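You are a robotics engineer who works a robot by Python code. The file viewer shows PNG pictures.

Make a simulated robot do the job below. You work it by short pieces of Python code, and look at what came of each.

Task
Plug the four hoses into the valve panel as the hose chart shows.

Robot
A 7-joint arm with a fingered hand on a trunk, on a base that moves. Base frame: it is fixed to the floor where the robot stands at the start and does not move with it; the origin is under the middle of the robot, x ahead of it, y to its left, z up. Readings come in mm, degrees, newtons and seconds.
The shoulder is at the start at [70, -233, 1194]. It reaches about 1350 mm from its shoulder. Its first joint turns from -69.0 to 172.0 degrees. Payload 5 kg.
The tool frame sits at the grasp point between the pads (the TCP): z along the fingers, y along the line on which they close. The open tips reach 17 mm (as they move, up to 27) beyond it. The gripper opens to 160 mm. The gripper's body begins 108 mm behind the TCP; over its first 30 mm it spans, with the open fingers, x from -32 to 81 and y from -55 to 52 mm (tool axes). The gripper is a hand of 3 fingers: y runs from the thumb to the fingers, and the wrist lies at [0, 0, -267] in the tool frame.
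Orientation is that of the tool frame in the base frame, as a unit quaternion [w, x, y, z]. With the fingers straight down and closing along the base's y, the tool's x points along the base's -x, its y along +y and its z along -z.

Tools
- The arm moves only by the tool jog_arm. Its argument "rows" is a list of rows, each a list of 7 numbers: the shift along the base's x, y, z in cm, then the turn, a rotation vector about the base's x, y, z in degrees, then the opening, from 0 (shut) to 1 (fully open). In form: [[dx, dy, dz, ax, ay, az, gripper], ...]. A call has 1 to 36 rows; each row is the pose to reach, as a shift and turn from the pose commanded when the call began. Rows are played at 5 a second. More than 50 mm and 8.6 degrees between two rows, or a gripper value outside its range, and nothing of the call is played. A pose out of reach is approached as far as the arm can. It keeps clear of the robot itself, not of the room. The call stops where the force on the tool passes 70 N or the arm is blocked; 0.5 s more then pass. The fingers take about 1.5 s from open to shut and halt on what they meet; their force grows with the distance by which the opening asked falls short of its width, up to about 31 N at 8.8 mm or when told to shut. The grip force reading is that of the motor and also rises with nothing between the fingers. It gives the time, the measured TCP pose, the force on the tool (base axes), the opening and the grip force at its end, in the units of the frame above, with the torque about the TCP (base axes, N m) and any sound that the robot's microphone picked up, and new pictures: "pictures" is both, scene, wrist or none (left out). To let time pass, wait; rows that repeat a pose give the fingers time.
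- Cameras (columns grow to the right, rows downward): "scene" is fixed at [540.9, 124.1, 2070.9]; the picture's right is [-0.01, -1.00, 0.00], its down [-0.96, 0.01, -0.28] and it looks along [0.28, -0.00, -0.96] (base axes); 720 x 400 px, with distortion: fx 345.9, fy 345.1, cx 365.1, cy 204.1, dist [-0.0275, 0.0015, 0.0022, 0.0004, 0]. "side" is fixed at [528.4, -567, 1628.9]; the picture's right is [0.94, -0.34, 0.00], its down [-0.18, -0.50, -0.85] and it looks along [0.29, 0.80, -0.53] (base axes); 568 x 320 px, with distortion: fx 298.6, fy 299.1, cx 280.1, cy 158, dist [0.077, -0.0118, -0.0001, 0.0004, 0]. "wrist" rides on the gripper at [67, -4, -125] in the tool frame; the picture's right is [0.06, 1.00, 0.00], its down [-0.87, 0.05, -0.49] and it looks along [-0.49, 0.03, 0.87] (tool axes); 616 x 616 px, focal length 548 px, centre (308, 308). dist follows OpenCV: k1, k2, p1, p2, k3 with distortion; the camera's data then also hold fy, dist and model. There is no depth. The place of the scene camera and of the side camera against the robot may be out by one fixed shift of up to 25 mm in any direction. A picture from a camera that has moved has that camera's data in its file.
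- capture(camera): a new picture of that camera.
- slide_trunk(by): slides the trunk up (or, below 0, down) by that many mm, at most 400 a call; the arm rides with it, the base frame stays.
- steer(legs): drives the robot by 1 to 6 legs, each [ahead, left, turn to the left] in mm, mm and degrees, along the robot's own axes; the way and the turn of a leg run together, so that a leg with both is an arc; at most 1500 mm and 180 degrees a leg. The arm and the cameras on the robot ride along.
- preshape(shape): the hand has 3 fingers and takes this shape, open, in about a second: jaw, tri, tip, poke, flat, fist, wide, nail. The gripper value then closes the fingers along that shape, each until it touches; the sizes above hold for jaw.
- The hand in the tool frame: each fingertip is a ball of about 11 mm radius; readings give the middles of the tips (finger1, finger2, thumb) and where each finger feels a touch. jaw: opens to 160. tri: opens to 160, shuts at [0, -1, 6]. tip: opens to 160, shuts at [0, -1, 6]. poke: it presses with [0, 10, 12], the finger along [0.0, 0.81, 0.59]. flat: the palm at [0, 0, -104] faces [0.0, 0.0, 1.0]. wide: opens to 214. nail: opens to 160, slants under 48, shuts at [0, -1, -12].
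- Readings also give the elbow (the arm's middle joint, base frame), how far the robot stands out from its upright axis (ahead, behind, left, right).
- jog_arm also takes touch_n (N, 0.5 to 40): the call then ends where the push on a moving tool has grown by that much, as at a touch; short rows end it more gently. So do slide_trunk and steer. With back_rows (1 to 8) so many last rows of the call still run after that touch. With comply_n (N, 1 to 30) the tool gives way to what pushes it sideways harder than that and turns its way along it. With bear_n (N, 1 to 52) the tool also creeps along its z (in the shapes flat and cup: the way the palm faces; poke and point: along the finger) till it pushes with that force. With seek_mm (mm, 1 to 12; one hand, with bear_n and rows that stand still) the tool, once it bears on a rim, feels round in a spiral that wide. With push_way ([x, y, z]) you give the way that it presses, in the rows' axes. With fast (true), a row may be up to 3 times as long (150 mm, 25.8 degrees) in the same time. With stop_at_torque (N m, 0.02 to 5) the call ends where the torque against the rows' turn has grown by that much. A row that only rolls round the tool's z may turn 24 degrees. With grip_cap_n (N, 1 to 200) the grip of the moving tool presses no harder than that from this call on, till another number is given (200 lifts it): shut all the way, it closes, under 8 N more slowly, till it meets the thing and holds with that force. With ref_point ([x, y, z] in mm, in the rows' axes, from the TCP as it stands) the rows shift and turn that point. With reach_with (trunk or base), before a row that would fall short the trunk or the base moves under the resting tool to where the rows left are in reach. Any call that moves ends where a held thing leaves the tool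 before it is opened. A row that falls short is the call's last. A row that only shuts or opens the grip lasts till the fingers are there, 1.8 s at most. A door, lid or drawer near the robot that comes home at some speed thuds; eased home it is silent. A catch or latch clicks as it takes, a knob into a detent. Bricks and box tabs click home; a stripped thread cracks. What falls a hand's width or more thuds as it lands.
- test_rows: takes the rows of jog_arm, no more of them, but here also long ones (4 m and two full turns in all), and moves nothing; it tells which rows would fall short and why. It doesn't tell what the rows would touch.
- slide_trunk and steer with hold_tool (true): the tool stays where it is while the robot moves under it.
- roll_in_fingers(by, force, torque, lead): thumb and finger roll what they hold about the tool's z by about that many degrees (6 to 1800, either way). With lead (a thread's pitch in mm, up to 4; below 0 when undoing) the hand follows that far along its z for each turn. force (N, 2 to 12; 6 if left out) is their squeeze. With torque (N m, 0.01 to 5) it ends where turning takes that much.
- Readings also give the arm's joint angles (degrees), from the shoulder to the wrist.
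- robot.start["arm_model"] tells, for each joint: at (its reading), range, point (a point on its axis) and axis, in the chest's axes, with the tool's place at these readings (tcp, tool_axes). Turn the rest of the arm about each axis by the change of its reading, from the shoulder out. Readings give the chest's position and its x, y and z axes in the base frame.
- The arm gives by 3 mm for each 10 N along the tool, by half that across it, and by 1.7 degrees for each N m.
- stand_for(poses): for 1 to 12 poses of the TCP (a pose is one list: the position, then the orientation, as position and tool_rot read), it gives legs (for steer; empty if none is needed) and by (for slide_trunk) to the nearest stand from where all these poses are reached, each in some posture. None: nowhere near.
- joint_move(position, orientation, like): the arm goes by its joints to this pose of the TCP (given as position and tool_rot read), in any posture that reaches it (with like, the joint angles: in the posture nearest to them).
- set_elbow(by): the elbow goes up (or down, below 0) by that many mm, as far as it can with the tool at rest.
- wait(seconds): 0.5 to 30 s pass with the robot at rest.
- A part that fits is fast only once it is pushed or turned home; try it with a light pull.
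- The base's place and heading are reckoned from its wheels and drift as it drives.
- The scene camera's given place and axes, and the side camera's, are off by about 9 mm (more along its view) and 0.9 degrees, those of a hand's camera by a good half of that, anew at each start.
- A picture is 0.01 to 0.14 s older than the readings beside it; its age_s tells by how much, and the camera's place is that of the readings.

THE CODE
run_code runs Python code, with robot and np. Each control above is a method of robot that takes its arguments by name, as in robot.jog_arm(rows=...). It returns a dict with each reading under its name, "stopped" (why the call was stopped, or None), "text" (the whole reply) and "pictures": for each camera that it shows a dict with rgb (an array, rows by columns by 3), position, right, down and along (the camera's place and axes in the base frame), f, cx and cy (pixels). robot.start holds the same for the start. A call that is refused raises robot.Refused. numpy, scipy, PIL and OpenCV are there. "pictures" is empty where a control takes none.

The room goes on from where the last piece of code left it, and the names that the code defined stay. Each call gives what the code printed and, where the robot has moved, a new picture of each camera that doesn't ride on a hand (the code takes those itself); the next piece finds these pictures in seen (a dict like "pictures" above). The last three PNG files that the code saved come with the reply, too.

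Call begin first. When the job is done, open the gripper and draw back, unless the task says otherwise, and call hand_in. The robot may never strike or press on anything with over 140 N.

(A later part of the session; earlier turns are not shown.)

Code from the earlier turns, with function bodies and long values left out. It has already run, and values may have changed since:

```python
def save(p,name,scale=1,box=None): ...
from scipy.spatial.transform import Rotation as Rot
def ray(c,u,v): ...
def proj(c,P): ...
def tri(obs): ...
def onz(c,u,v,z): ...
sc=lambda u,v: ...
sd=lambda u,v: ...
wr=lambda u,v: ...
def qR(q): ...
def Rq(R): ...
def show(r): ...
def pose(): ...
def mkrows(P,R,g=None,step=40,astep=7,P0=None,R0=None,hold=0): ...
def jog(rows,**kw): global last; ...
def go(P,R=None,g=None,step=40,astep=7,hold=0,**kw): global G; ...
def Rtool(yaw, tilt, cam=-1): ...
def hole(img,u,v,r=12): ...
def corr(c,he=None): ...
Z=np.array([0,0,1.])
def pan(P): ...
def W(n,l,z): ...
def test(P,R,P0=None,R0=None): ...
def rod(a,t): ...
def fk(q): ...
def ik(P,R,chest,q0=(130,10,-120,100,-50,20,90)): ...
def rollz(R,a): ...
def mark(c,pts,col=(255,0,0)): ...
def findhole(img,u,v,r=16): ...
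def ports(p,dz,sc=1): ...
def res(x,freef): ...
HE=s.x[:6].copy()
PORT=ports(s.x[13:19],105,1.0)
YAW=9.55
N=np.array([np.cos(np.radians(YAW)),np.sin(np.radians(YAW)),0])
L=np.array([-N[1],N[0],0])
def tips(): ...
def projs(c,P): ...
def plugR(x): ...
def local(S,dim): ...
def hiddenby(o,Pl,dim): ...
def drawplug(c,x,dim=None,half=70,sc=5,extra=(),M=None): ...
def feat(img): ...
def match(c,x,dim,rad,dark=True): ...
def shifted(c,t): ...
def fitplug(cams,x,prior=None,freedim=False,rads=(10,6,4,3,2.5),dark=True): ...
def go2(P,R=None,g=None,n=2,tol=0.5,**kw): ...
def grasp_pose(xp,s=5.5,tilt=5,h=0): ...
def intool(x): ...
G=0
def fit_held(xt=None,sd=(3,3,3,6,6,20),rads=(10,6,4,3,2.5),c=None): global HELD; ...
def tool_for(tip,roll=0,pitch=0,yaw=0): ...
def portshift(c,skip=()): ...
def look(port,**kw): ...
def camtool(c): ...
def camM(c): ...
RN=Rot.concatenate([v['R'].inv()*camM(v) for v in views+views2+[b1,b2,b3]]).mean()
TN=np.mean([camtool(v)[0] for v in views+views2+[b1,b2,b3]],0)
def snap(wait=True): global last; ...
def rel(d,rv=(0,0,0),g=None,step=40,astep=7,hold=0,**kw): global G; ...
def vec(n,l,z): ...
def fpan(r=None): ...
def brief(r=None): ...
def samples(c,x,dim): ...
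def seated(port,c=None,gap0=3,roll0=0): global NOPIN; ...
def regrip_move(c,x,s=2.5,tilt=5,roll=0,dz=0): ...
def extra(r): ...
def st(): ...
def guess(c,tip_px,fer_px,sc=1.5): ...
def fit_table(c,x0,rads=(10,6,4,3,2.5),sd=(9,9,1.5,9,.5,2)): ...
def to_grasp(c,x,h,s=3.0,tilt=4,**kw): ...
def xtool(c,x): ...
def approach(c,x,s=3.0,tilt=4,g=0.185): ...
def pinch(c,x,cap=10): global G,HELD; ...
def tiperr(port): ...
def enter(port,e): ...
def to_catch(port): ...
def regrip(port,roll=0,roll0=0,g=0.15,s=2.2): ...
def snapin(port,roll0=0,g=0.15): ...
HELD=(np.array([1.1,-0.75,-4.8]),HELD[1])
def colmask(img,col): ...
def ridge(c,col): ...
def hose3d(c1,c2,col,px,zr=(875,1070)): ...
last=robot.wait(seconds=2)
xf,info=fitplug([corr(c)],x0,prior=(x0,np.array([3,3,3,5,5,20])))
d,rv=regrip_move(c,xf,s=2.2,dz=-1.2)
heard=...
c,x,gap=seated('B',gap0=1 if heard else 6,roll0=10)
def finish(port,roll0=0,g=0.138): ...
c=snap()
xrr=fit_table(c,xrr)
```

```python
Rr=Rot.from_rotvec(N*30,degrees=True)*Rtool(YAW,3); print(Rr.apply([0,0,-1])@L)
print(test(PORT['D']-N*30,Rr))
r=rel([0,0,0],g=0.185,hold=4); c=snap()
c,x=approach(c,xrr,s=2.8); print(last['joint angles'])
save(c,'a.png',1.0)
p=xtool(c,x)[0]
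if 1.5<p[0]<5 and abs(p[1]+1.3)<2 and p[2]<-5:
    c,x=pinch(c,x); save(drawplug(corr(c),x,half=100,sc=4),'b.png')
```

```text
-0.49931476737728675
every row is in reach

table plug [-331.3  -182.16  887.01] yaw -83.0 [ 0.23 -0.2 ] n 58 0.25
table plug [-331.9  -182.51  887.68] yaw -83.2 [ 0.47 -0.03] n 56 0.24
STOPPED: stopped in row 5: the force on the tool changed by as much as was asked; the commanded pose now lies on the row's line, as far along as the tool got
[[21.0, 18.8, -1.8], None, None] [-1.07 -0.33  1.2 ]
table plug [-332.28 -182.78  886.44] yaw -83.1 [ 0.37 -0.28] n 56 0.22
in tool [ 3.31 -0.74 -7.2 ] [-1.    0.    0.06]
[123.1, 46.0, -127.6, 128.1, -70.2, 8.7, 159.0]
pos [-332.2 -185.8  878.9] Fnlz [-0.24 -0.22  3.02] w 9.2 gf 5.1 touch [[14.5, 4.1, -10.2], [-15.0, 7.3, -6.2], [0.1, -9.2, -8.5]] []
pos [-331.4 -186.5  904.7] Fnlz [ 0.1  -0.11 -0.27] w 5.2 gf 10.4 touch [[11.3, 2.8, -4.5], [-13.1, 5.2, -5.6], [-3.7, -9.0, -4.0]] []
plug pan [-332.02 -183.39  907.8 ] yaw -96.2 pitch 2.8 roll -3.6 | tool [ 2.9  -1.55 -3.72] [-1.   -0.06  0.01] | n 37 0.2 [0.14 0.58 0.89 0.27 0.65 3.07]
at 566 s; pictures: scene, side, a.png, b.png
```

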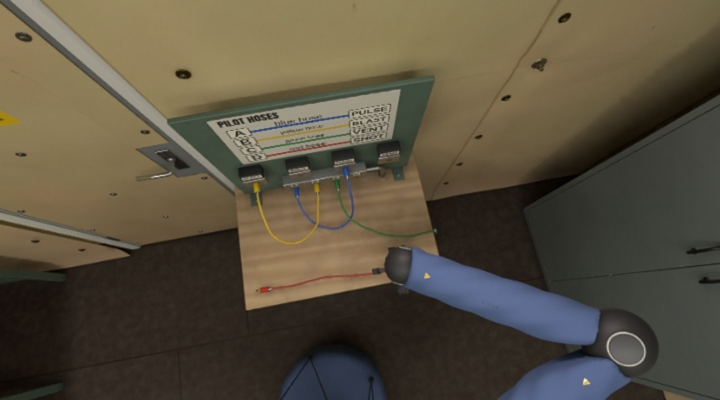

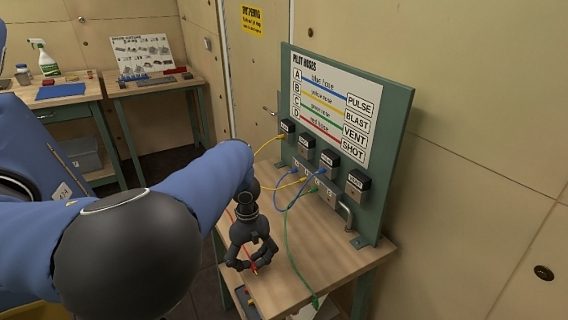

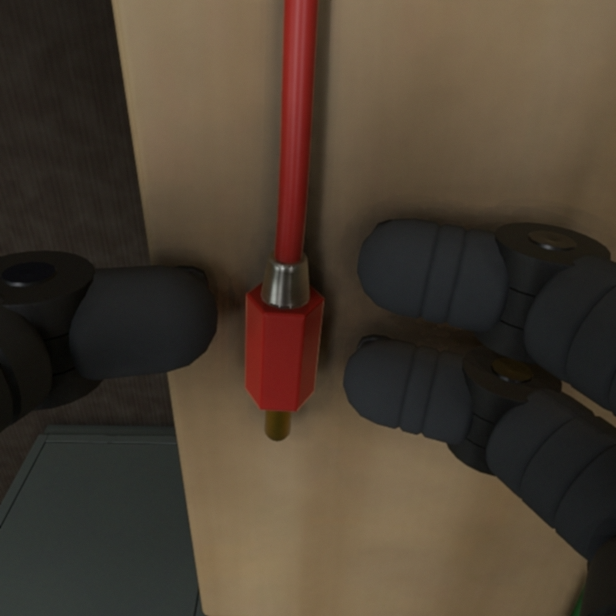

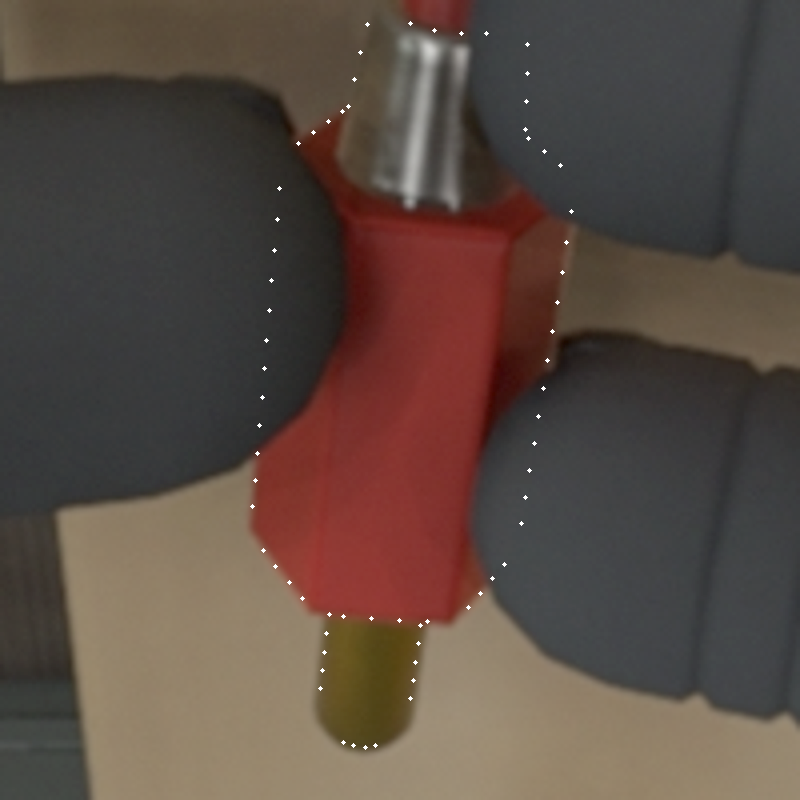

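```python
r=go(W(-290,-170,970),Rtool(-72,3),step=12,astep=4)
r=go(W(-215,-145,1005),Rtool(-45,3),step=12,astep=4); brief()
r=go(W(-145,-145,1000),Rot.from_rotvec(N*15,degrees=True)*Rtool(0,3),step=12,astep=4); brief()
P,R=tool_for(PORT['D']-N*48+vec(0,-18,18),roll=-30,pitch=1.0); r=go(P,R,step=10,astep=3,touch_n=4); brief(); print(last['joint angles'])
c,x=fit_held(); save(mark(c,PORT.values()),'b.png',1.5)
```

```text
pos [-216.  -145.1 1004.5] Fnlz [-0.79 -0.48 -0.6 ] w 5.2 gf 9.8 touch [[10.9, 3.5, -2.8], [-12.3, 5.2, -5.3], [-4.0, -8.7, -3.5]] []
pos [-146.  -145.9  999.2] Fnlz [ 0.44 -0.38  0.8 ] w 5.2 gf 10.3 touch [[11.4, 2.7, -4.0], [-11.8, 4.6, -4.6], [-3.8, -9.0, -3.8]] []
pos [ -88.5 -118.5  968.2] Fnlz [ 0.51  0.02 -0.7 ] w 5.2 gf 9.7 touch [[10.4, 2.9, -4.4], [-13.5, 5.0, -6.1], [-4.1, -9.1, -4.2]] []
[118.3, 41.2, -124.4, 94.5, -47.2, 38.8, 49.6]
plug pan [ -90.64 -121.09  969.69] yaw -1.0 pitch 2.3 roll 29.2 | tool [ 2.18 -1.42 -2.23] [-1.   -0.06 -0.01] | n 36 0.24 [0.48 0.61 0.8  0.46 0.6  3.31]
at 577 s; pictures: scene, side, b.png
```

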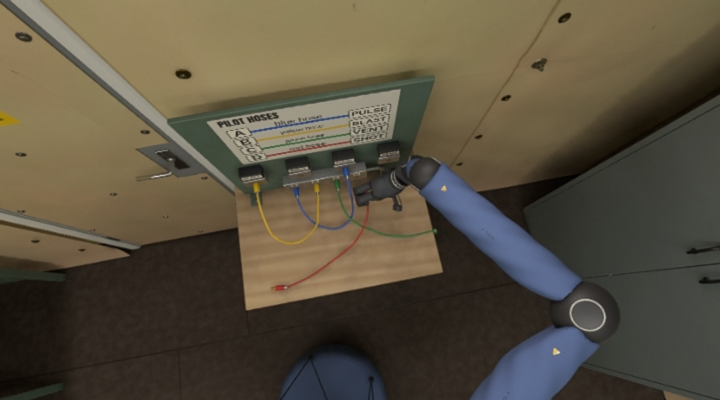

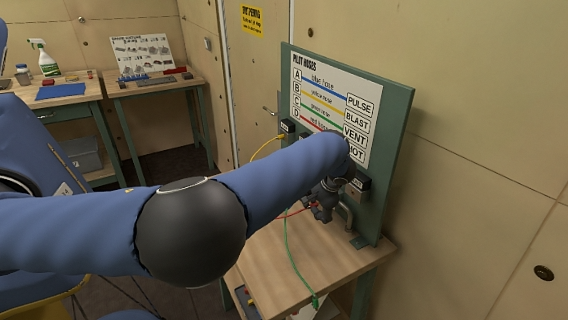

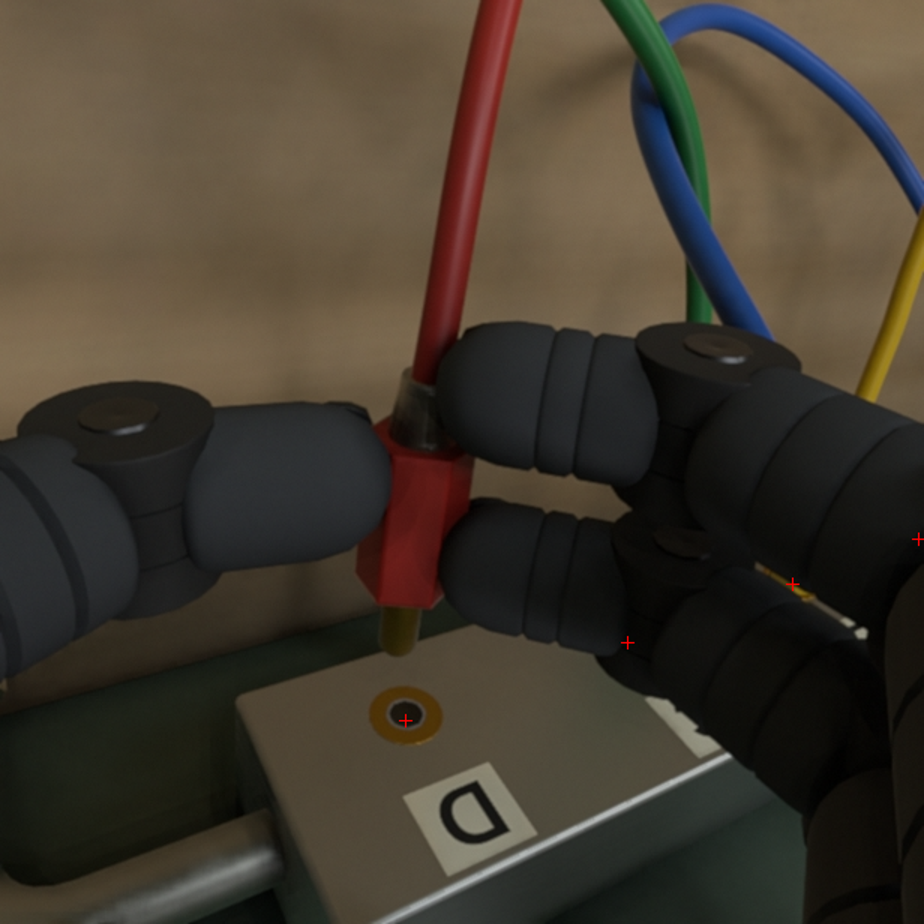

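```python
camT=TN+RN.apply(HE[:3]); print(camT)
def renorm(z=-3.7,w=0.75):
    global HELD
    p=HELD[0]; k=(z-camT[2])/(p[2]-camT[2]); k=1+(k-1)*w; HELD=(camT+(p-camT)*k,HELD[1]); print('HELD',HELD[0],HELD[1].apply([1,0,0]))
renorm()
P,R=tool_for(PORT['D']-N*25,roll=-30,pitch=0.8); r=go(P,R,step=5,astep=2,hold=1,touch_n=4); brief()
c,x=fit_held(); renorm(); save(mark(c,PORT.values()),'a.png',1.5)
c,x,t,e=tiperr('D')
c,x,t,e=enter('D',e)
```

```text
[  62.96   -0.83 -116.64]
HELD [ 2.77 -1.41 -3.33] [-1.   -0.06 -0.01]
pos [ -66.3 -101.7  952.9] Fnlz [-0.38 -1.05  0.  ] w 5.2 gf 9.7 touch [[10.9, 3.1, -5.0], [-13.4, 5.5, -6.6], [-4.8, -9.5, -3.8]] []
plug pan [ -67.45 -104.49  953.41] yaw 0.1 pitch 0.9 roll 29.9 | tool [ 1.99 -1.46 -1.87] [-1.   -0.06 -0.02] | n 38 0.23 [0.44 0.6  0.78 0.46 0.59 3.14]
HELD [ 2.72 -1.45 -3.24] [-1.   -0.06 -0.02]
tip-port [-24.03  -0.25   1.94] [('D', np.float64(8.65), 40)]
tip-port [-9.17  0.3  -0.56] [('D', np.float64(8.71), 38)]
tip-port [-2.32 -0.31 -0.25] [('D', np.float64(8.76), 36)]
[ -37.9 -101.6  948.6] [-0.53  0.49 -1.  ] [0.04, 0.0, 0.0] 9.9 []
tip-port [ 4.52  0.27 -0.39] [('D', np.float64(8.76), 34)]
[ -38.  -101.5  948.6] [-0.6  -0.17 -0.7 ] [-0.01, -0.01, -0.02] 9.7 []
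at 586 s; pictures: scene, side, a.png, b.png
```

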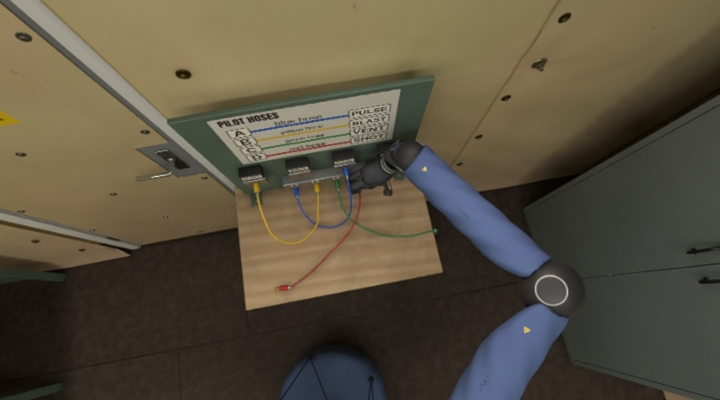

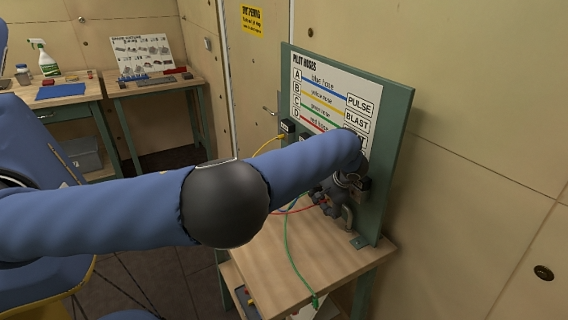

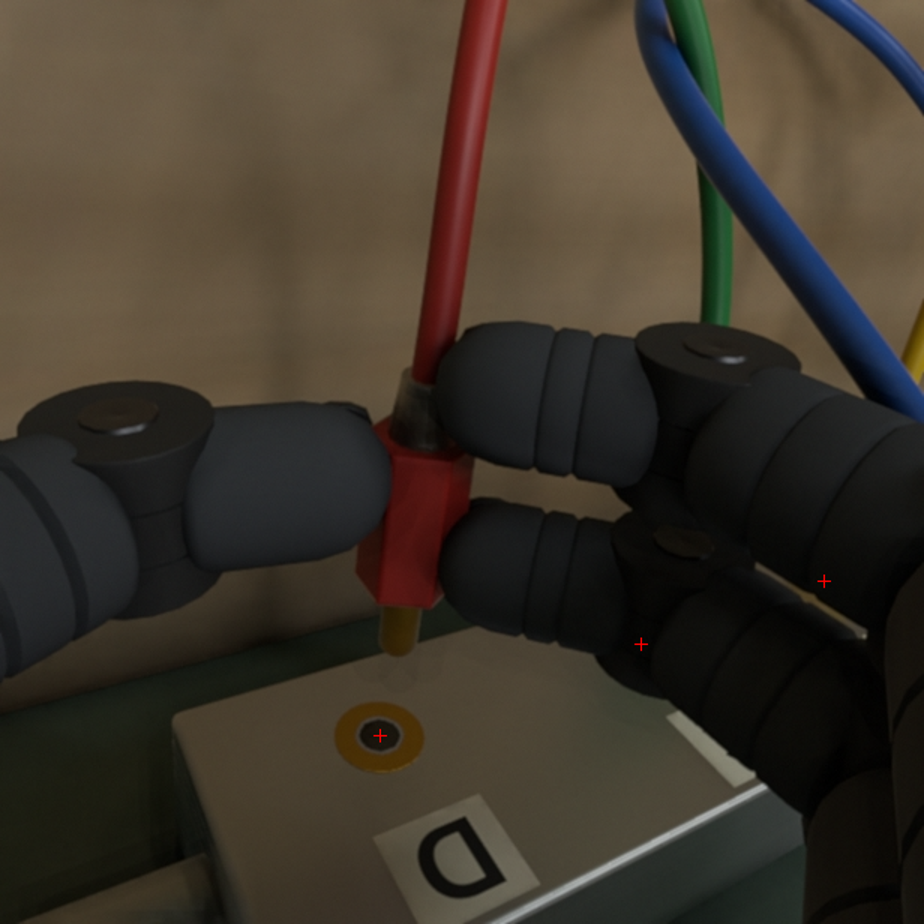

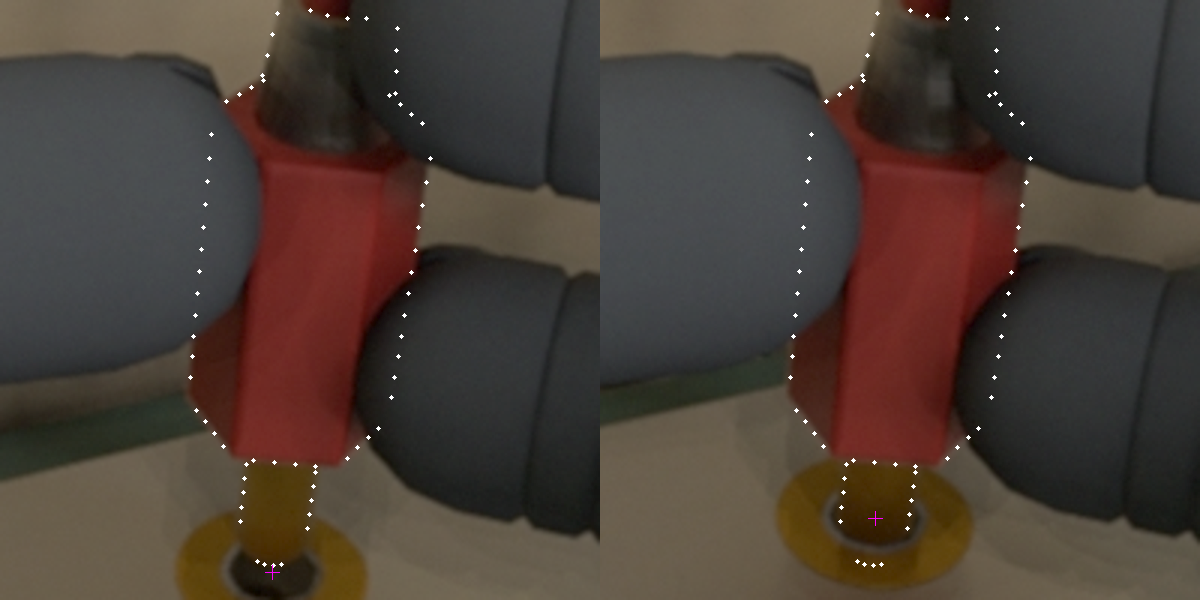

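```python
def to_catch(port,fl=5.5):
    for i in range(10):
        r=rel(vec(1.4,0,0),step=0.7,hold=2); st()
        if fpan()[0]<-fl or r['stopped']:
            f=fpan()[0]; c,x,t,e=tiperr(port)
            if e@N>9.3 or f<-8 or np.linalg.norm(last['wrist_torque'])>.25: break
    r=rel(vec(fpan()[0]/4,0,0),step=.7,hold=2); st()
    return tiperr(port)
def regrip(port,roll=0,roll0=0,g=0.14,s=2.2,dz=-0.9):
    rel([0,0,0],g=g,hold=3)
    c,x,gap=seated(port,gap0=5.5,roll0=roll0)
    d,rv=regrip_move(c,x,s=s,roll=roll,dz=dz); print(d,rv); rel(d,rv,step=3,astep=1.5,hold=1,touch_n=5)
    c,x,gap=seated(port,gap0=gap,roll0=x[5]); d,rv=regrip_move(c,x,s=s,roll=roll,dz=dz); print(d,rv)
    if np.linalg.norm(d)<4: rel(d*.7,hold=1)
    return c,x,gap,drawplug(corr(c),x,half=100,sc=3)
def snapin(port,roll0=0,g=0.14):
    rel([0,0,0],g=0,hold=3,grip_cap_n=8); brief()
    rel([0,0,0],g=0,hold=5,grip_cap_n=28); brief()
    if last['grasp_force']<16: print('WEAK GRIP'); return snap()['rgb']
    heard=False
    for i in range(14):
        r=rel(vec(1.3,0,0),step=0.65,hold=2); st(); heard|=any('snap' in l for l in extra(r))
        if r['stopped'] or fpan()[0]<(-15 if heard else -19) or r['grasp_force']<14: break
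    c,x,gap=seated(port,gap0=0 if heard else 5,roll0=roll0); im1=drawplug(corr(c),x,half=100,sc=3)
    if not heard:
        print('NO SNAP'); rel(vec(fpan()[0]/3.2,0,0),step=.7,hold=2); st(); return im1
    return np.hstack([im1,finish(port,x[5],g)])
ty=pose()[1].apply([0,1,0])
r=rel(pose()[1].apply([0,0,1])*0.6,rv=-ty*1.0,hold=1); st()
c,x,t,e=to_catch('D')
if e@N>9:
    c,x,gap,im=regrip('D',roll=-30,roll0=28); save(im,'a.png'); st()
```

```text
[ -37.9 -101.9  948.1] [ 0.23  0.77 -0.4 ] [-0.02, -0.02, 0.02] 10.0 []
[ -35.2 -102.6  948.9] [-1.41  0.   -0.91] [0.03, 0.0, 0.0] 10.3 []
[ -35.3 -101.1  949.4] [-3.52 -0.29 -0.37] [0.0, -0.01, -0.01] 10.1 []
[ -34.3 -101.1  949.3] [-4.77  0.02 -0.78] [0.02, 0.02, -0.03] 9.6 []
[ -33.7 -101.2  948.8] [-3.   -0.38 -0.7 ] [0.01, 0.01, -0.05] 9.7 []
[ -30.9 -100.8  949.5] [-4.21  0.29 -0.78] [0.02, -0.09, -0.12] 10.4 []
[ -30.2 -101.7  948.9] [-5.96 -0.6  -1.4 ] [0.07, -0.21, -0.17] 10.0 []
tip-port [11.33  0.15  0.33] [('D', np.float64(8.74), 27)]
[ -30.3 -101.6  948.9] [-3.03 -0.31 -0.82] [0.04, -0.15, -0.13] 10.7 []
tip-port [11.39  0.24  0.38] [('D', np.float64(8.81), 28)]
D GAP 5.98 yaw,pitch,roll [-1.27 -0.08 21.63] n 43 0.23 [('D', np.float64(8.74), 27)]
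[-1.12  4.53 -7.62] [ 0.06 -1.17 -5.4 ]
D GAP 5.98 yaw,pitch,roll [-1.14 -0.07 39.61] n 44 0.24 [('D', np.float64(8.77), 28)]
[-0.77  0.34  0.39] [ 0.27 -0.28 -0.29]
[-30.6 -97.9 940.9] [-0.2  -0.58 -0.2 ] [0.01, 0.03, -0.01] 0.1 []
at 598 s; pictures: scene, side, a.png
```

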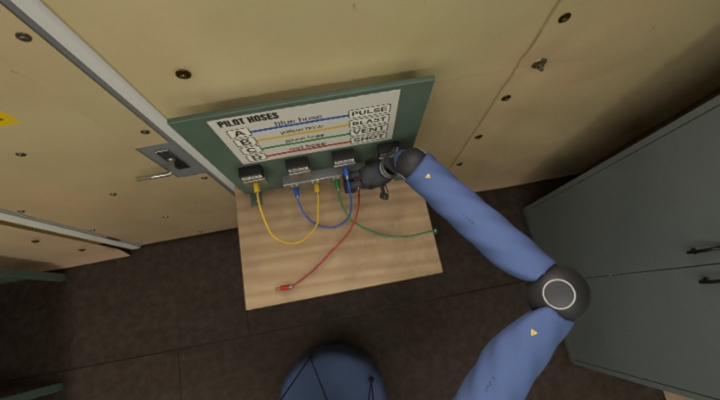

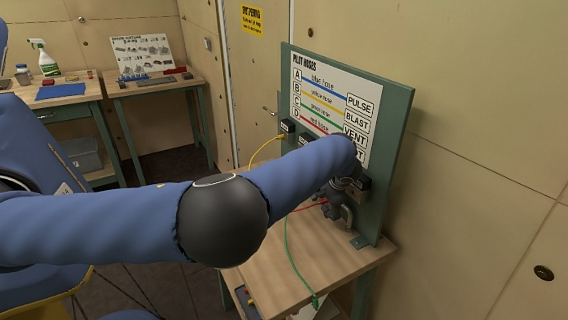

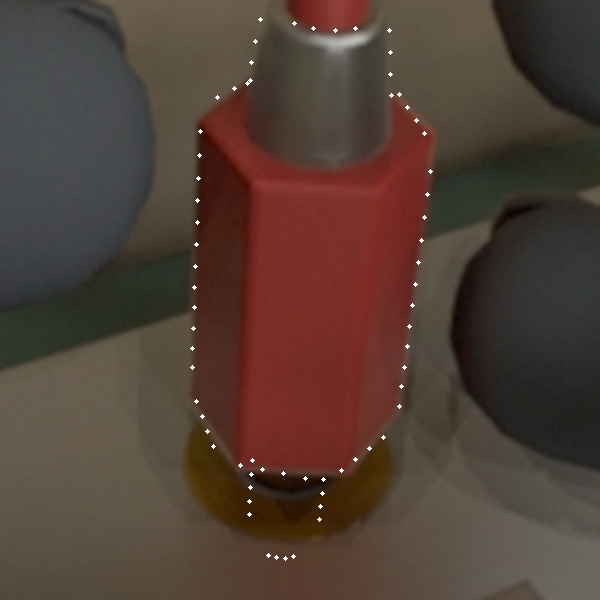

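```python
save(snapin('D',roll0=30),'c.png')
```

```text
pos [-30.6 -98.  940.8] Fnlz [-0.29 -0.05  0.2 ] w 10.7 gf 5.9 touch [[12.6, 2.6, -11.8], [-14.5, 8.7, -9.5], [0.2, -9.8, -11.0]] []
pos [-30.7 -98.  941. ] Fnlz [-0.52 -0.18  0.24] w 7.7 gf 25.4 touch [[13.6, 2.8, -10.9], [-14.4, 8.2, -10.3], [0.1, -10.2, -10.6]] []
[-30.7 -97.9 941.2] [-1.27 -0.29  0.6 ] [-0.01, -0.08, -0.02] 28.3 []
[-30.2 -97.9 941. ] [-6.04 -0.66  0.52] [0.04, -0.05, -0.04] 27.9 []
[-29.6 -97.6 942.3] [-7.92 -0.51  0.63] [-0.03, -0.08, -0.07] 28.1 []
[-29.3 -96.8 941.6] [-10.95  -0.77   1.47] [-0.02, -0.1, -0.15] 28.2 []
[-29.5 -97.3 941.8] [-13.28  -1.47   0.91] [0.06, -0.12, -0.13] 27.7 []
[-27.2 -96.3 941.4] [-14.14  -2.29   0.73] [0.03, -0.13, -0.14] 27.4 []
[-26.8 -96.2 941.4] [-13.79  -2.29   2.  ] [0.03, -0.16, -0.09] 28.0 []
[-24.9 -96.7 941.3] [-13.39  -1.99   2.44] [0.03, -0.15, -0.1] 28.0 ['heard: snap']
[-24.6 -96.9 941.5] [-17.57  -1.34   1.54] [0.03, -0.21, -0.12] 28.3 []
D GAP -1.12 yaw,pitch,roll [-2.51  0.1   7.83] n 30 0.48 [('D', np.float64(8.72), 27)]
[-25.3 -97.  941.8] [ 2.53 -0.66  1.77] [-0.03, 0.05, 0.03] 28.1 []
[-25.4 -97.1 941.8] [ 3.88 -0.74  1.54] [0.0, 0.01, 0.03] 28.0 []
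[-24.8 -97.8 941.6] [ 6.45 -1.13  0.69] [-0.02, 0.02, 0.04] 28.0 []
[-24.8 -97.9 941.6] [ 0.15 -0.19 -0.14] [0.0, -0.03, 0.04] 0.1 []
D GAP -0.73 yaw,pitch,roll [-2.13  1.08 22.86] n 44 0.3 [('D', np.float64(8.87), 23)]
at 618 s; pictures: scene, side, c.png
```

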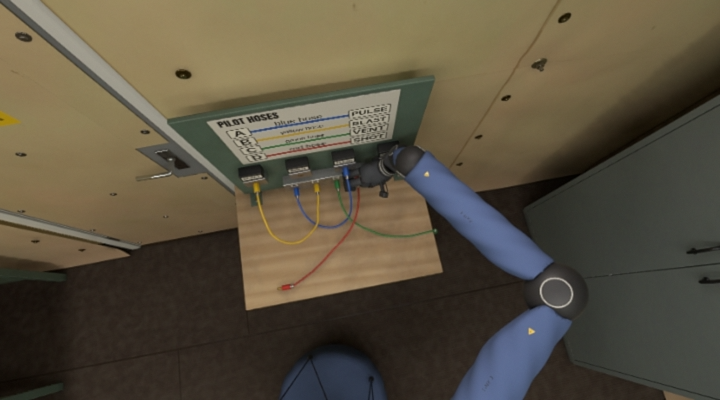

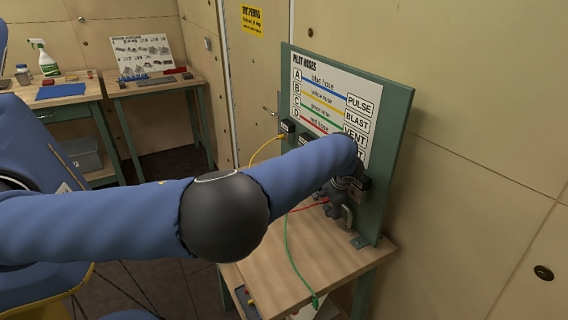

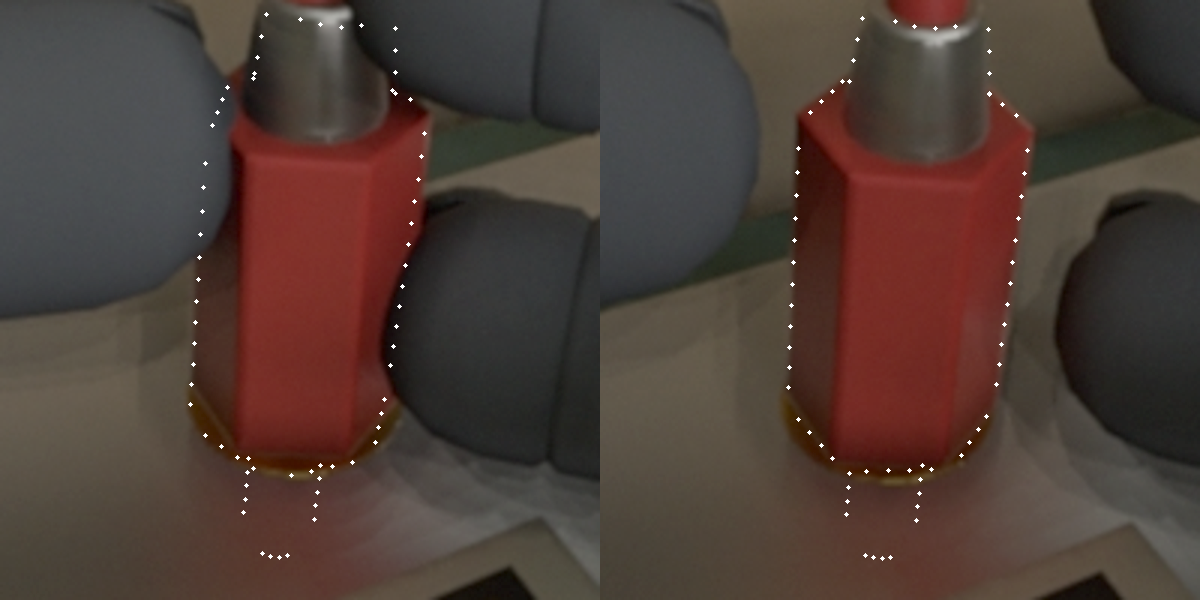

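```python
up=-pose()[1].apply([0,0,1])
r=rel(-N*22+up*6,step=4,touch_n=4); st()
r=rel(-N*6+up*20,step=4,touch_n=4); st()
r=rel(vec(-30,-55,30),step=8,touch_n=4); st()
r=go(W(-150,-190,1090),Rtool(YAW,4),step=20)
r=go(W(-280,0,1120),Rtool(50,0))
r=go(W(-285,135,1010),Rtool(100,4),g=0.45); c=snap(); save(c,'b.png',1.5); print(last['joint angles'])
```

```text
[ -46.9 -100.5  947.8] [ 1.69 -0.79  0.4 ] [-0.01, 0.15, -0.06] 0.0 []
[ -55.1 -110.5  963.1] [ 1.64  0.13 -1.1 ] [-0.12, 0.13, -0.04] 0.2 []
[ -86.  -165.6  995. ] [ 0.44  0.23 -0.3 ] [-0.03, -0.03, -0.03] 0.2 []
[130.1, 18.2, -116.0, 120.8, -55.5, 26.4, 2.8]
at 632 s; pictures: scene, side, b.png
```

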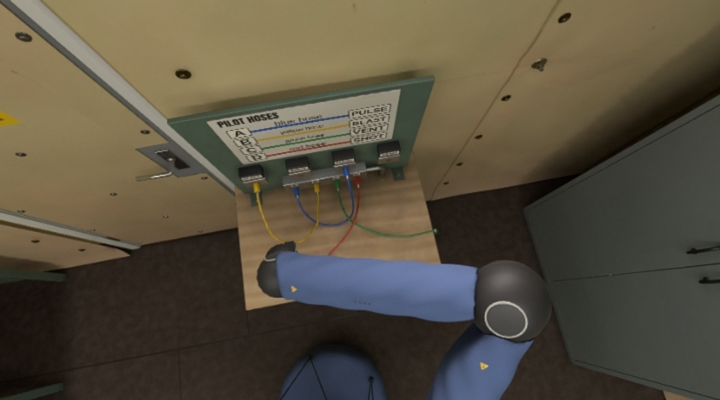

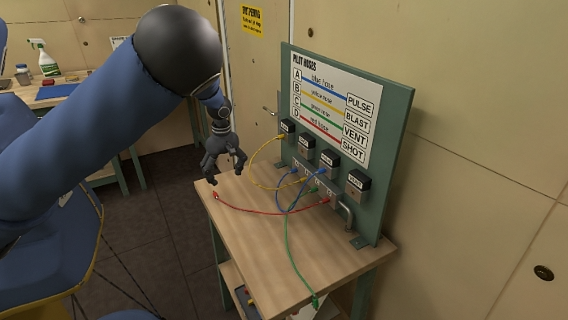

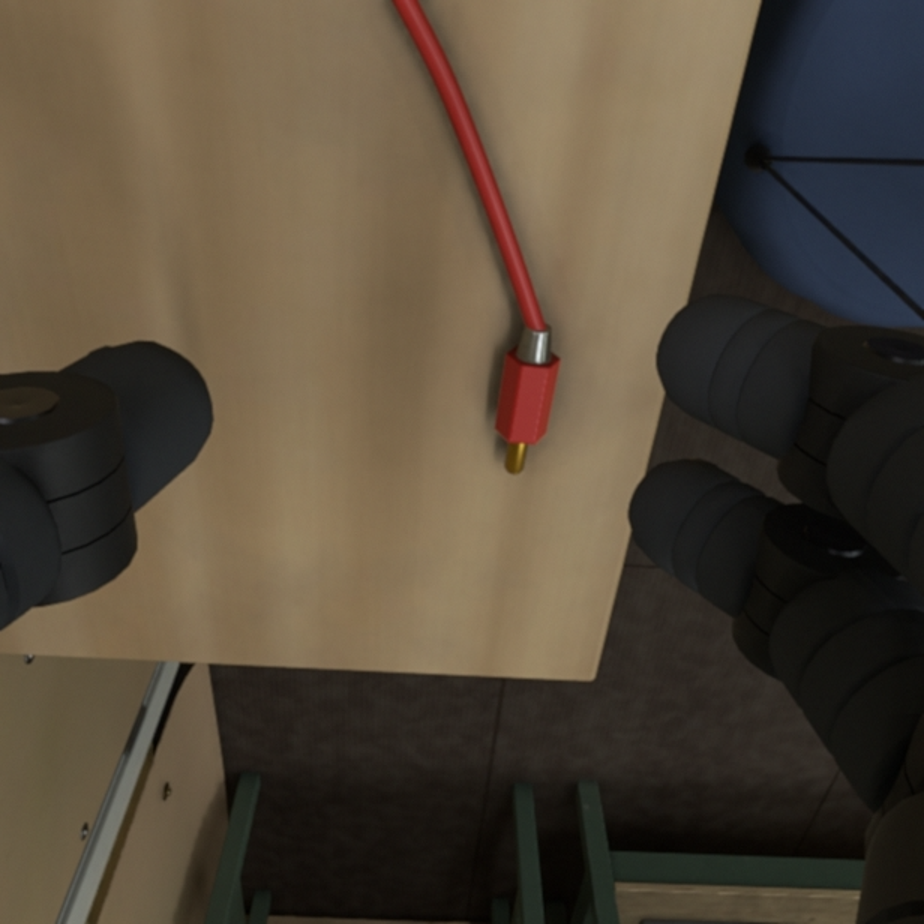

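```python
def pinch(c,x,cap=10,lift=np.array([0,0,25.])):
    global HELD,G
    HELD=xtool(c,x); G=0
    jog([[0,0,0,0,0,0,0]]*4,grip_cap_n=5,bear_n=3); brief()
    jog([[0,0,0,0,0,0,0]]*3,grip_cap_n=cap)
    rel([0,0,6],step=3); rel(lift-[0,0,6],step=5,hold=3); brief()
    return fit_held()
xr=fit_table(c,guess(c,(514,470),(537,327)))
r=rel([0,0,0],g=0.185,hold=4); c=snap()
c,x=approach(c,xr,s=2.8)
save(c,'a.png',1.0)
p=xtool(c,x)[0]
if 1.5<p[0]<5 and abs(p[1]+1.3)<2 and p[2]<-5:
    c,x=pinch(c,x,lift=vec(8,-10,25)); save(drawplug(corr(c),x,half=100,sc=4),'b.png')
```

```text
table plug [-315.78  178.63  886.53] yaw 98.2 [-0.08 -0.39] n 61 0.22
table plug [-316.89  179.15  886.74] yaw 97.9 [ 0.26 -0.21] n 58 0.23
table plug [-316.33  178.31  886.4 ] yaw 97.8 [ 0.4  -0.17] n 56 0.24
STOPPED: stopped in row 6: the force on the tool changed by as much as was asked; the commanded pose now lies on the row's line, as far along as the tool got
[[21.1, 18.0, -2.3], None, None] [-0.05 -0.9   1.4 ]
table plug [-316.14  178.58  886.88] yaw 97.7 [0.39 0.06] n 56 0.24
in tool [ 2.89 -1.83 -6.56] [-1.    0.    0.07]
pos [-316.9  182.1  879.6] Fnlz [-0.3   0.03  1.92] w 9.5 gf 5.5 touch [[13.7, 4.0, -10.2], [-14.0, 6.1, -6.8], [-0.7, -10.5, -7.6]] []
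pos [-309.2  173.4  902.4] Fnlz [-0.17  0.32 -0.2 ] w 5.2 gf 9.6 touch [[8.4, 2.9, -2.7], [-11.3, 5.9, -4.3], [-4.6, -8.5, -3.2]] []
plug pan [-308.09  169.51  905.46] yaw 84.1 pitch 5.1 roll -2.2 | tool [ 2.27 -1.55 -2.68] [-1.   -0.07 -0.01] | n 40 0.24 [0.14 0.53 0.79 0.26 0.64 2.99]
at 648 s; pictures: scene, side, a.png, b.png
```

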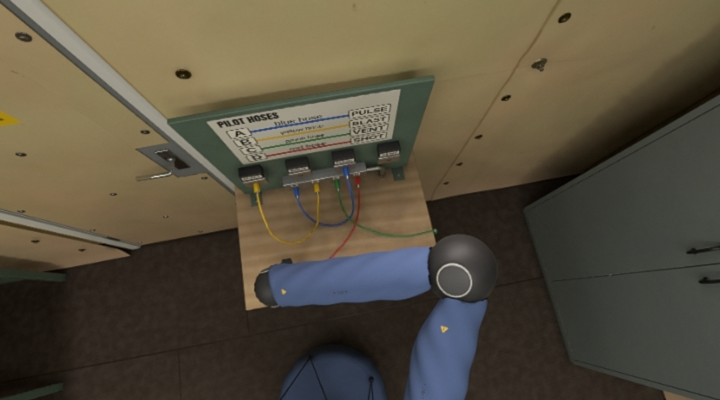

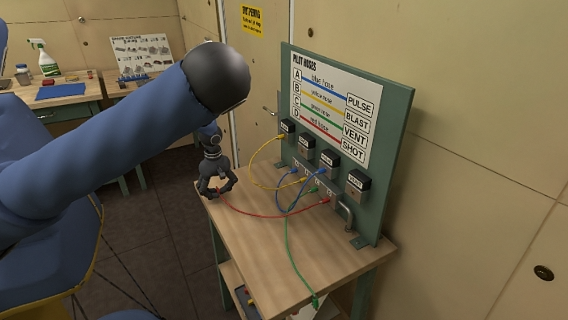

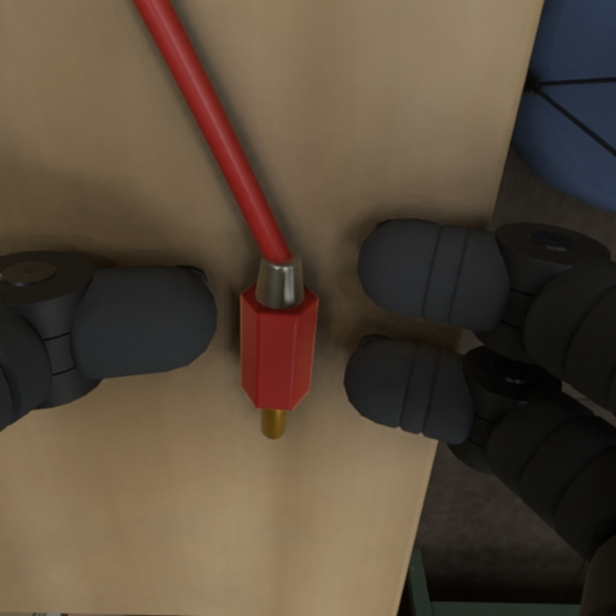

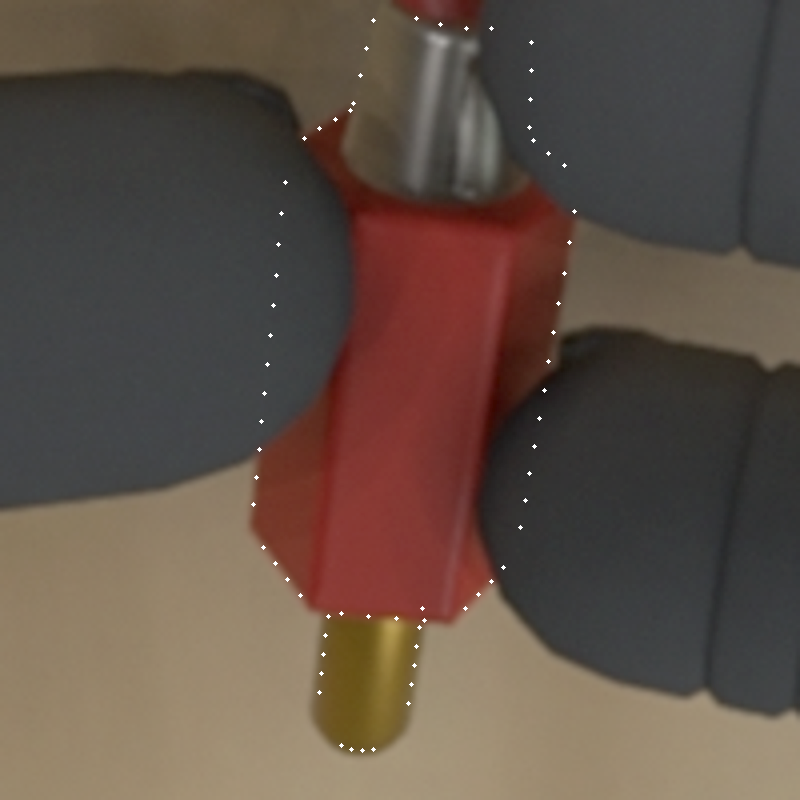

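```python
r=go(W(-290,125,1005),Rtool(88,2),step=12,astep=4); brief()
r=go(W(-220,95,1050),Rtool(52,2),step=12,astep=4); brief()
r=go(W(-135,75,1056),Rtool(22,2),step=12,astep=4); brief()
c,x=fit_held(); renorm()
P,R=tool_for(PORT['SHOT']-N*25,pitch=1.2); r=go(P,R,step=10,astep=3,hold=1,touch_n=4); brief()
c,x=fit_held(); renorm(); save(mark(c,PORT.values()),'a.png',1.5); save(drawplug(corr(c),x,half=100,sc=4),'b.png')
c,x,t,e=tiperr('SHOT')
```

```text
pos [-290.3  123.7 1005.8] Fnlz [-0.58 -0.41 -1.3 ] w 5.2 gf 9.5 touch [[9.3, 4.4, -3.0], [-10.8, 4.7, -4.2], [-4.3, -9.1, -3.8]] []
pos [-219.4   94.  1049.3] Fnlz [-0.31 -0.05 -0.1 ] w 5.2 gf 9.8 touch [[8.6, 3.9, -3.4], [-10.5, 5.6, -3.3], [-4.3, -8.5, -3.8]] []
pos [-135.5   76.5 1057.2] Fnlz [-0.66 -0.29  0.3 ] w 5.1 gf 9.7 touch [[9.6, 3.4, -3.3], [-10.2, 5.1, -4.0], [-4.1, -9.1, -5.2]] []
plug pan [-138.07   74.46 1059.83] yaw 9.0 pitch 3.5 roll -1.0 | tool [ 2.3  -1.59 -2.55] [-1.   -0.06 -0.03] | n 38 0.23 [0.5  0.25 0.85 0.3  0.67 2.84]
HELD [ 2.76 -1.58 -3.41] [-1.   -0.06 -0.03]
pos [ -67.    72.2 1052.8] Fnlz [ 0.31  0.66 -0.3 ] w 5.0 gf 10.1 touch [[8.7, 4.5, -3.5], [-11.9, 5.2, -4.2], [-5.1, -9.1, -3.8]] []
plug pan [ -69.09   69.99 1055.84] yaw 0.5 pitch 0.2 roll -0.8 | tool [ 2.26 -1.51 -2.37] [-1.   -0.06 -0.01] | n 15 0.18 [0.73 0.24 1.32 0.54 1.29 4.93]
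HELD [ 2.79 -1.51 -3.37] [-1.   -0.06 -0.01]
tip-port [-25.44   0.3   -0.65] [('SHOT', np.float64(8.77), 41)]
at 659 s; pictures: scene, side, a.png, b.png
```

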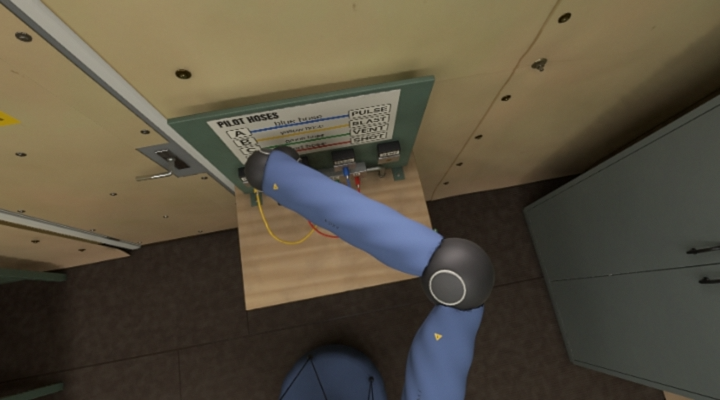

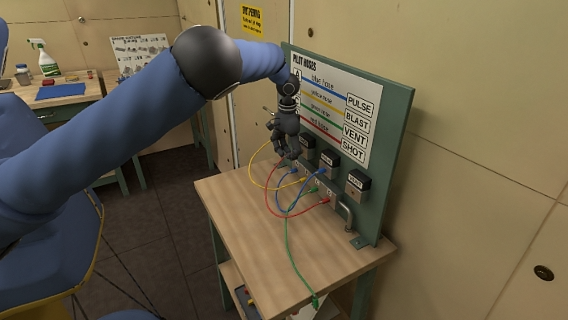

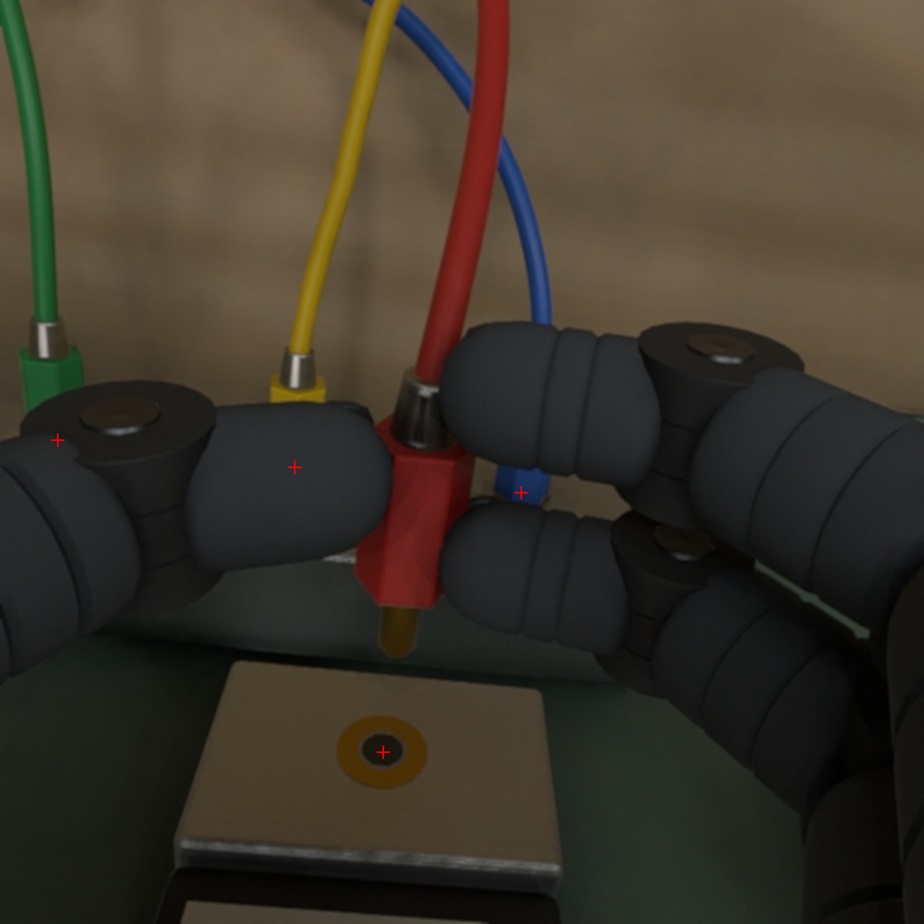

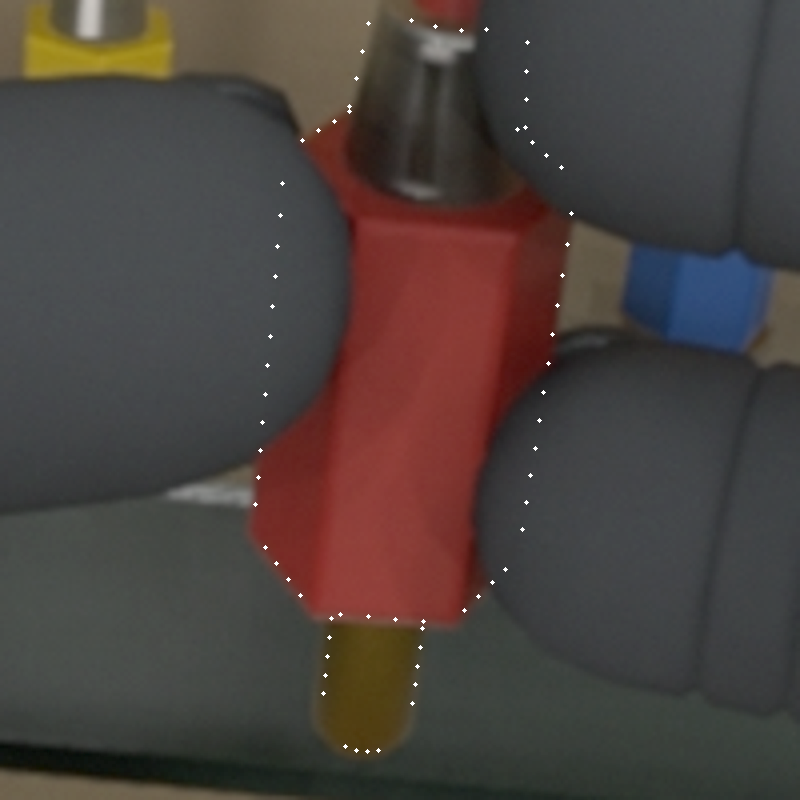

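```python
r=rel([0,0,0],rv=-L*1.2,hold=1); c,x,t,e=tiperr('SHOT')
c,x,t,e=enter('SHOT',e)
if e@N>3.5:
    c,x,t,e=to_catch('SHOT')
    if e@N>9:
        c,x,gap,im=regrip('SHOT',g=0.15); save(im,'a.png'); st()
        if 3<gap<7.8: save(snapin('SHOT',roll0=0,g=0.15),'c.png')
```

```text
tip-port [-25.28  -0.11   0.12] [('SHOT', np.float64(8.72), 41)]
tip-port [-9.45  0.19 -0.13] [('SHOT', np.float64(8.75), 38)]
tip-port [-3.45 -0.26  0.73] [('B', np.float64(8.83), 17), ('SHOT', np.float64(8.79), 35)]
[ -36.1   70.6 1052.5] [-2.25  1.09  0.  ] [0.0, -0.01, 0.0] 9.9 []
tip-port [ 4.47  0.18 -0.04] [('B', np.float64(8.73), 24), ('SHOT', np.float64(8.67), 33)]
[ -36.1   70.6 1052.5] [-2.83  1.19  0.22] [0.01, -0.02, 0.01] 10.4 []
[ -35.1   71.4 1051.7] [-4.67 -0.96 -0.6 ] [-0.01, -0.05, -0.01] 9.7 []
[ -32.6   71.9 1052.3] [-2.92  0.13 -0.1 ] [0.0, -0.03, -0.02] 9.6 []
[ -31.4   72.6 1052.1] [-3.43  0.64 -0.36] [0.0, 0.03, 0.04] 9.8 []
[ -30.5   72.1 1051.7] [-4.45  1.07 -0.56] [0.01, -0.03, 0.02] 10.2 []
[ -29.1   71.5 1052. ] [-6.62  0.77  0.09] [0.02, -0.02, 0.0] 9.5 []
tip-port [11.4  -0.04  0.36] [('B', np.float64(8.78), 24), ('SHOT', np.float64(8.76), 25)]
[ -29.1   71.5 1051.8] [-3.2   0.59 -0.12] [0.02, 0.02, 0.01] 9.8 []
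tip-port [11.34 -0.01  0.23] [('B', np.float64(8.77), 22), ('SHOT', np.float64(8.74), 25)]
SHOT GAP 6.1 yaw,pitch,roll [ 0.46  0.58 -4.04] n 33 0.19 [('B', np.float64(8.78), 19), ('SHOT', np.float64(8.79), 28)]
[-0.17 -0.44 -9.32] [ 0.75 -4.17 -3.65]
SHOT GAP 5.89 yaw,pitch,roll [ 0.63  0.94 -2.74] n 31 0.24 [('B', np.float64(8.74), 26), ('SHOT', np.float64(8.77), 27)]
[0.68 0.16 0.38] [ 0.47 -0.08  0.16]
[ -28.8   70.1 1044.6] [0.  0.  0.6] [0.0, 0.03, 0.0] 0.0 []
pos [ -28.9   70.4 1044.3] Fnlz [-0.12  0.39 -0.02] w 10.3 gf 8.8 touch [[13.0, 3.2, -12.6], [-14.3, 8.4, -11.6], [0.0, -10.5, -13.9]] []
pos [ -29.    70.4 1044.4] Fnlz [-0.46  0.11 -0.12] w 8.9 gf 27.6 touch [[13.6, 2.7, -12.7], [-14.6, 8.0, -11.7], [0.2, -9.8, -14.4]] []
[ -30.1   71.9 1042.7] [-4.25 -0.44  0.01] [0.0, -0.07, -0.04] 27.6 []
[ -29.8   71.6 1042.4] [-7.56  0.52  0.1 ] [0.03, -0.1, -0.06] 27.6 []
[ -27.7   70.6 1042.6] [-9.13  0.06  0.04] [0.01, -0.09, -0.03] 27.7 []
[ -27.4   70.7 1043.1] [-12.52  -0.48  -0.04] [0.02, -0.19, -0.05] 28.2 []
[ -24.7   70.7 1042.5] [-9.81  0.21  0.72] [0.02, -0.14, -0.01] 28.0 []
[ -25.    70.2 1042.9] [-9.99 -0.   -0.23] [0.03, -0.11, 0.01] 27.5 ['heard: snap']
[ -22.7   70.4 1042.5] [-10.88   0.28   0.35] [0.05, -0.17, 0.02] 28.1 []
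[ -22.4   70.3 1042.4] [-17.35  -0.55   0.24] [0.03, -0.21, -0.01] 27.8 []
SHOT GAP -0.96 yaw,pitch,roll [-0.31  1.07 -1.34] n 23 0.33 [('B', np.float64(8.71), 21), ('SHOT', np.float64(8.75), 25)]
[ -23.2   70.3 1042.5] [1.18 0.34 0.53] [-0.02, 0.0, 0.05] 28.0 []
[ -23.8   70.9 1044. ] [4.53 0.78 1.16] [-0.01, 0.07, 0.06] 28.1 []
[ -23.7   71.1 1043.8] [-0.45  0.11  0.28] [-0.02, 0.0, 0.04] 0.1 []
SHOT GAP -0.3 yaw,pitch,roll [ 0.06  1.07 -2.22] n 36 0.33 [('B', np.float64(8.75), 24), ('SHOT', np.float64(8.86), 24)]
at 696 s; pictures: scene, side, b.png, a.png, c.png
```

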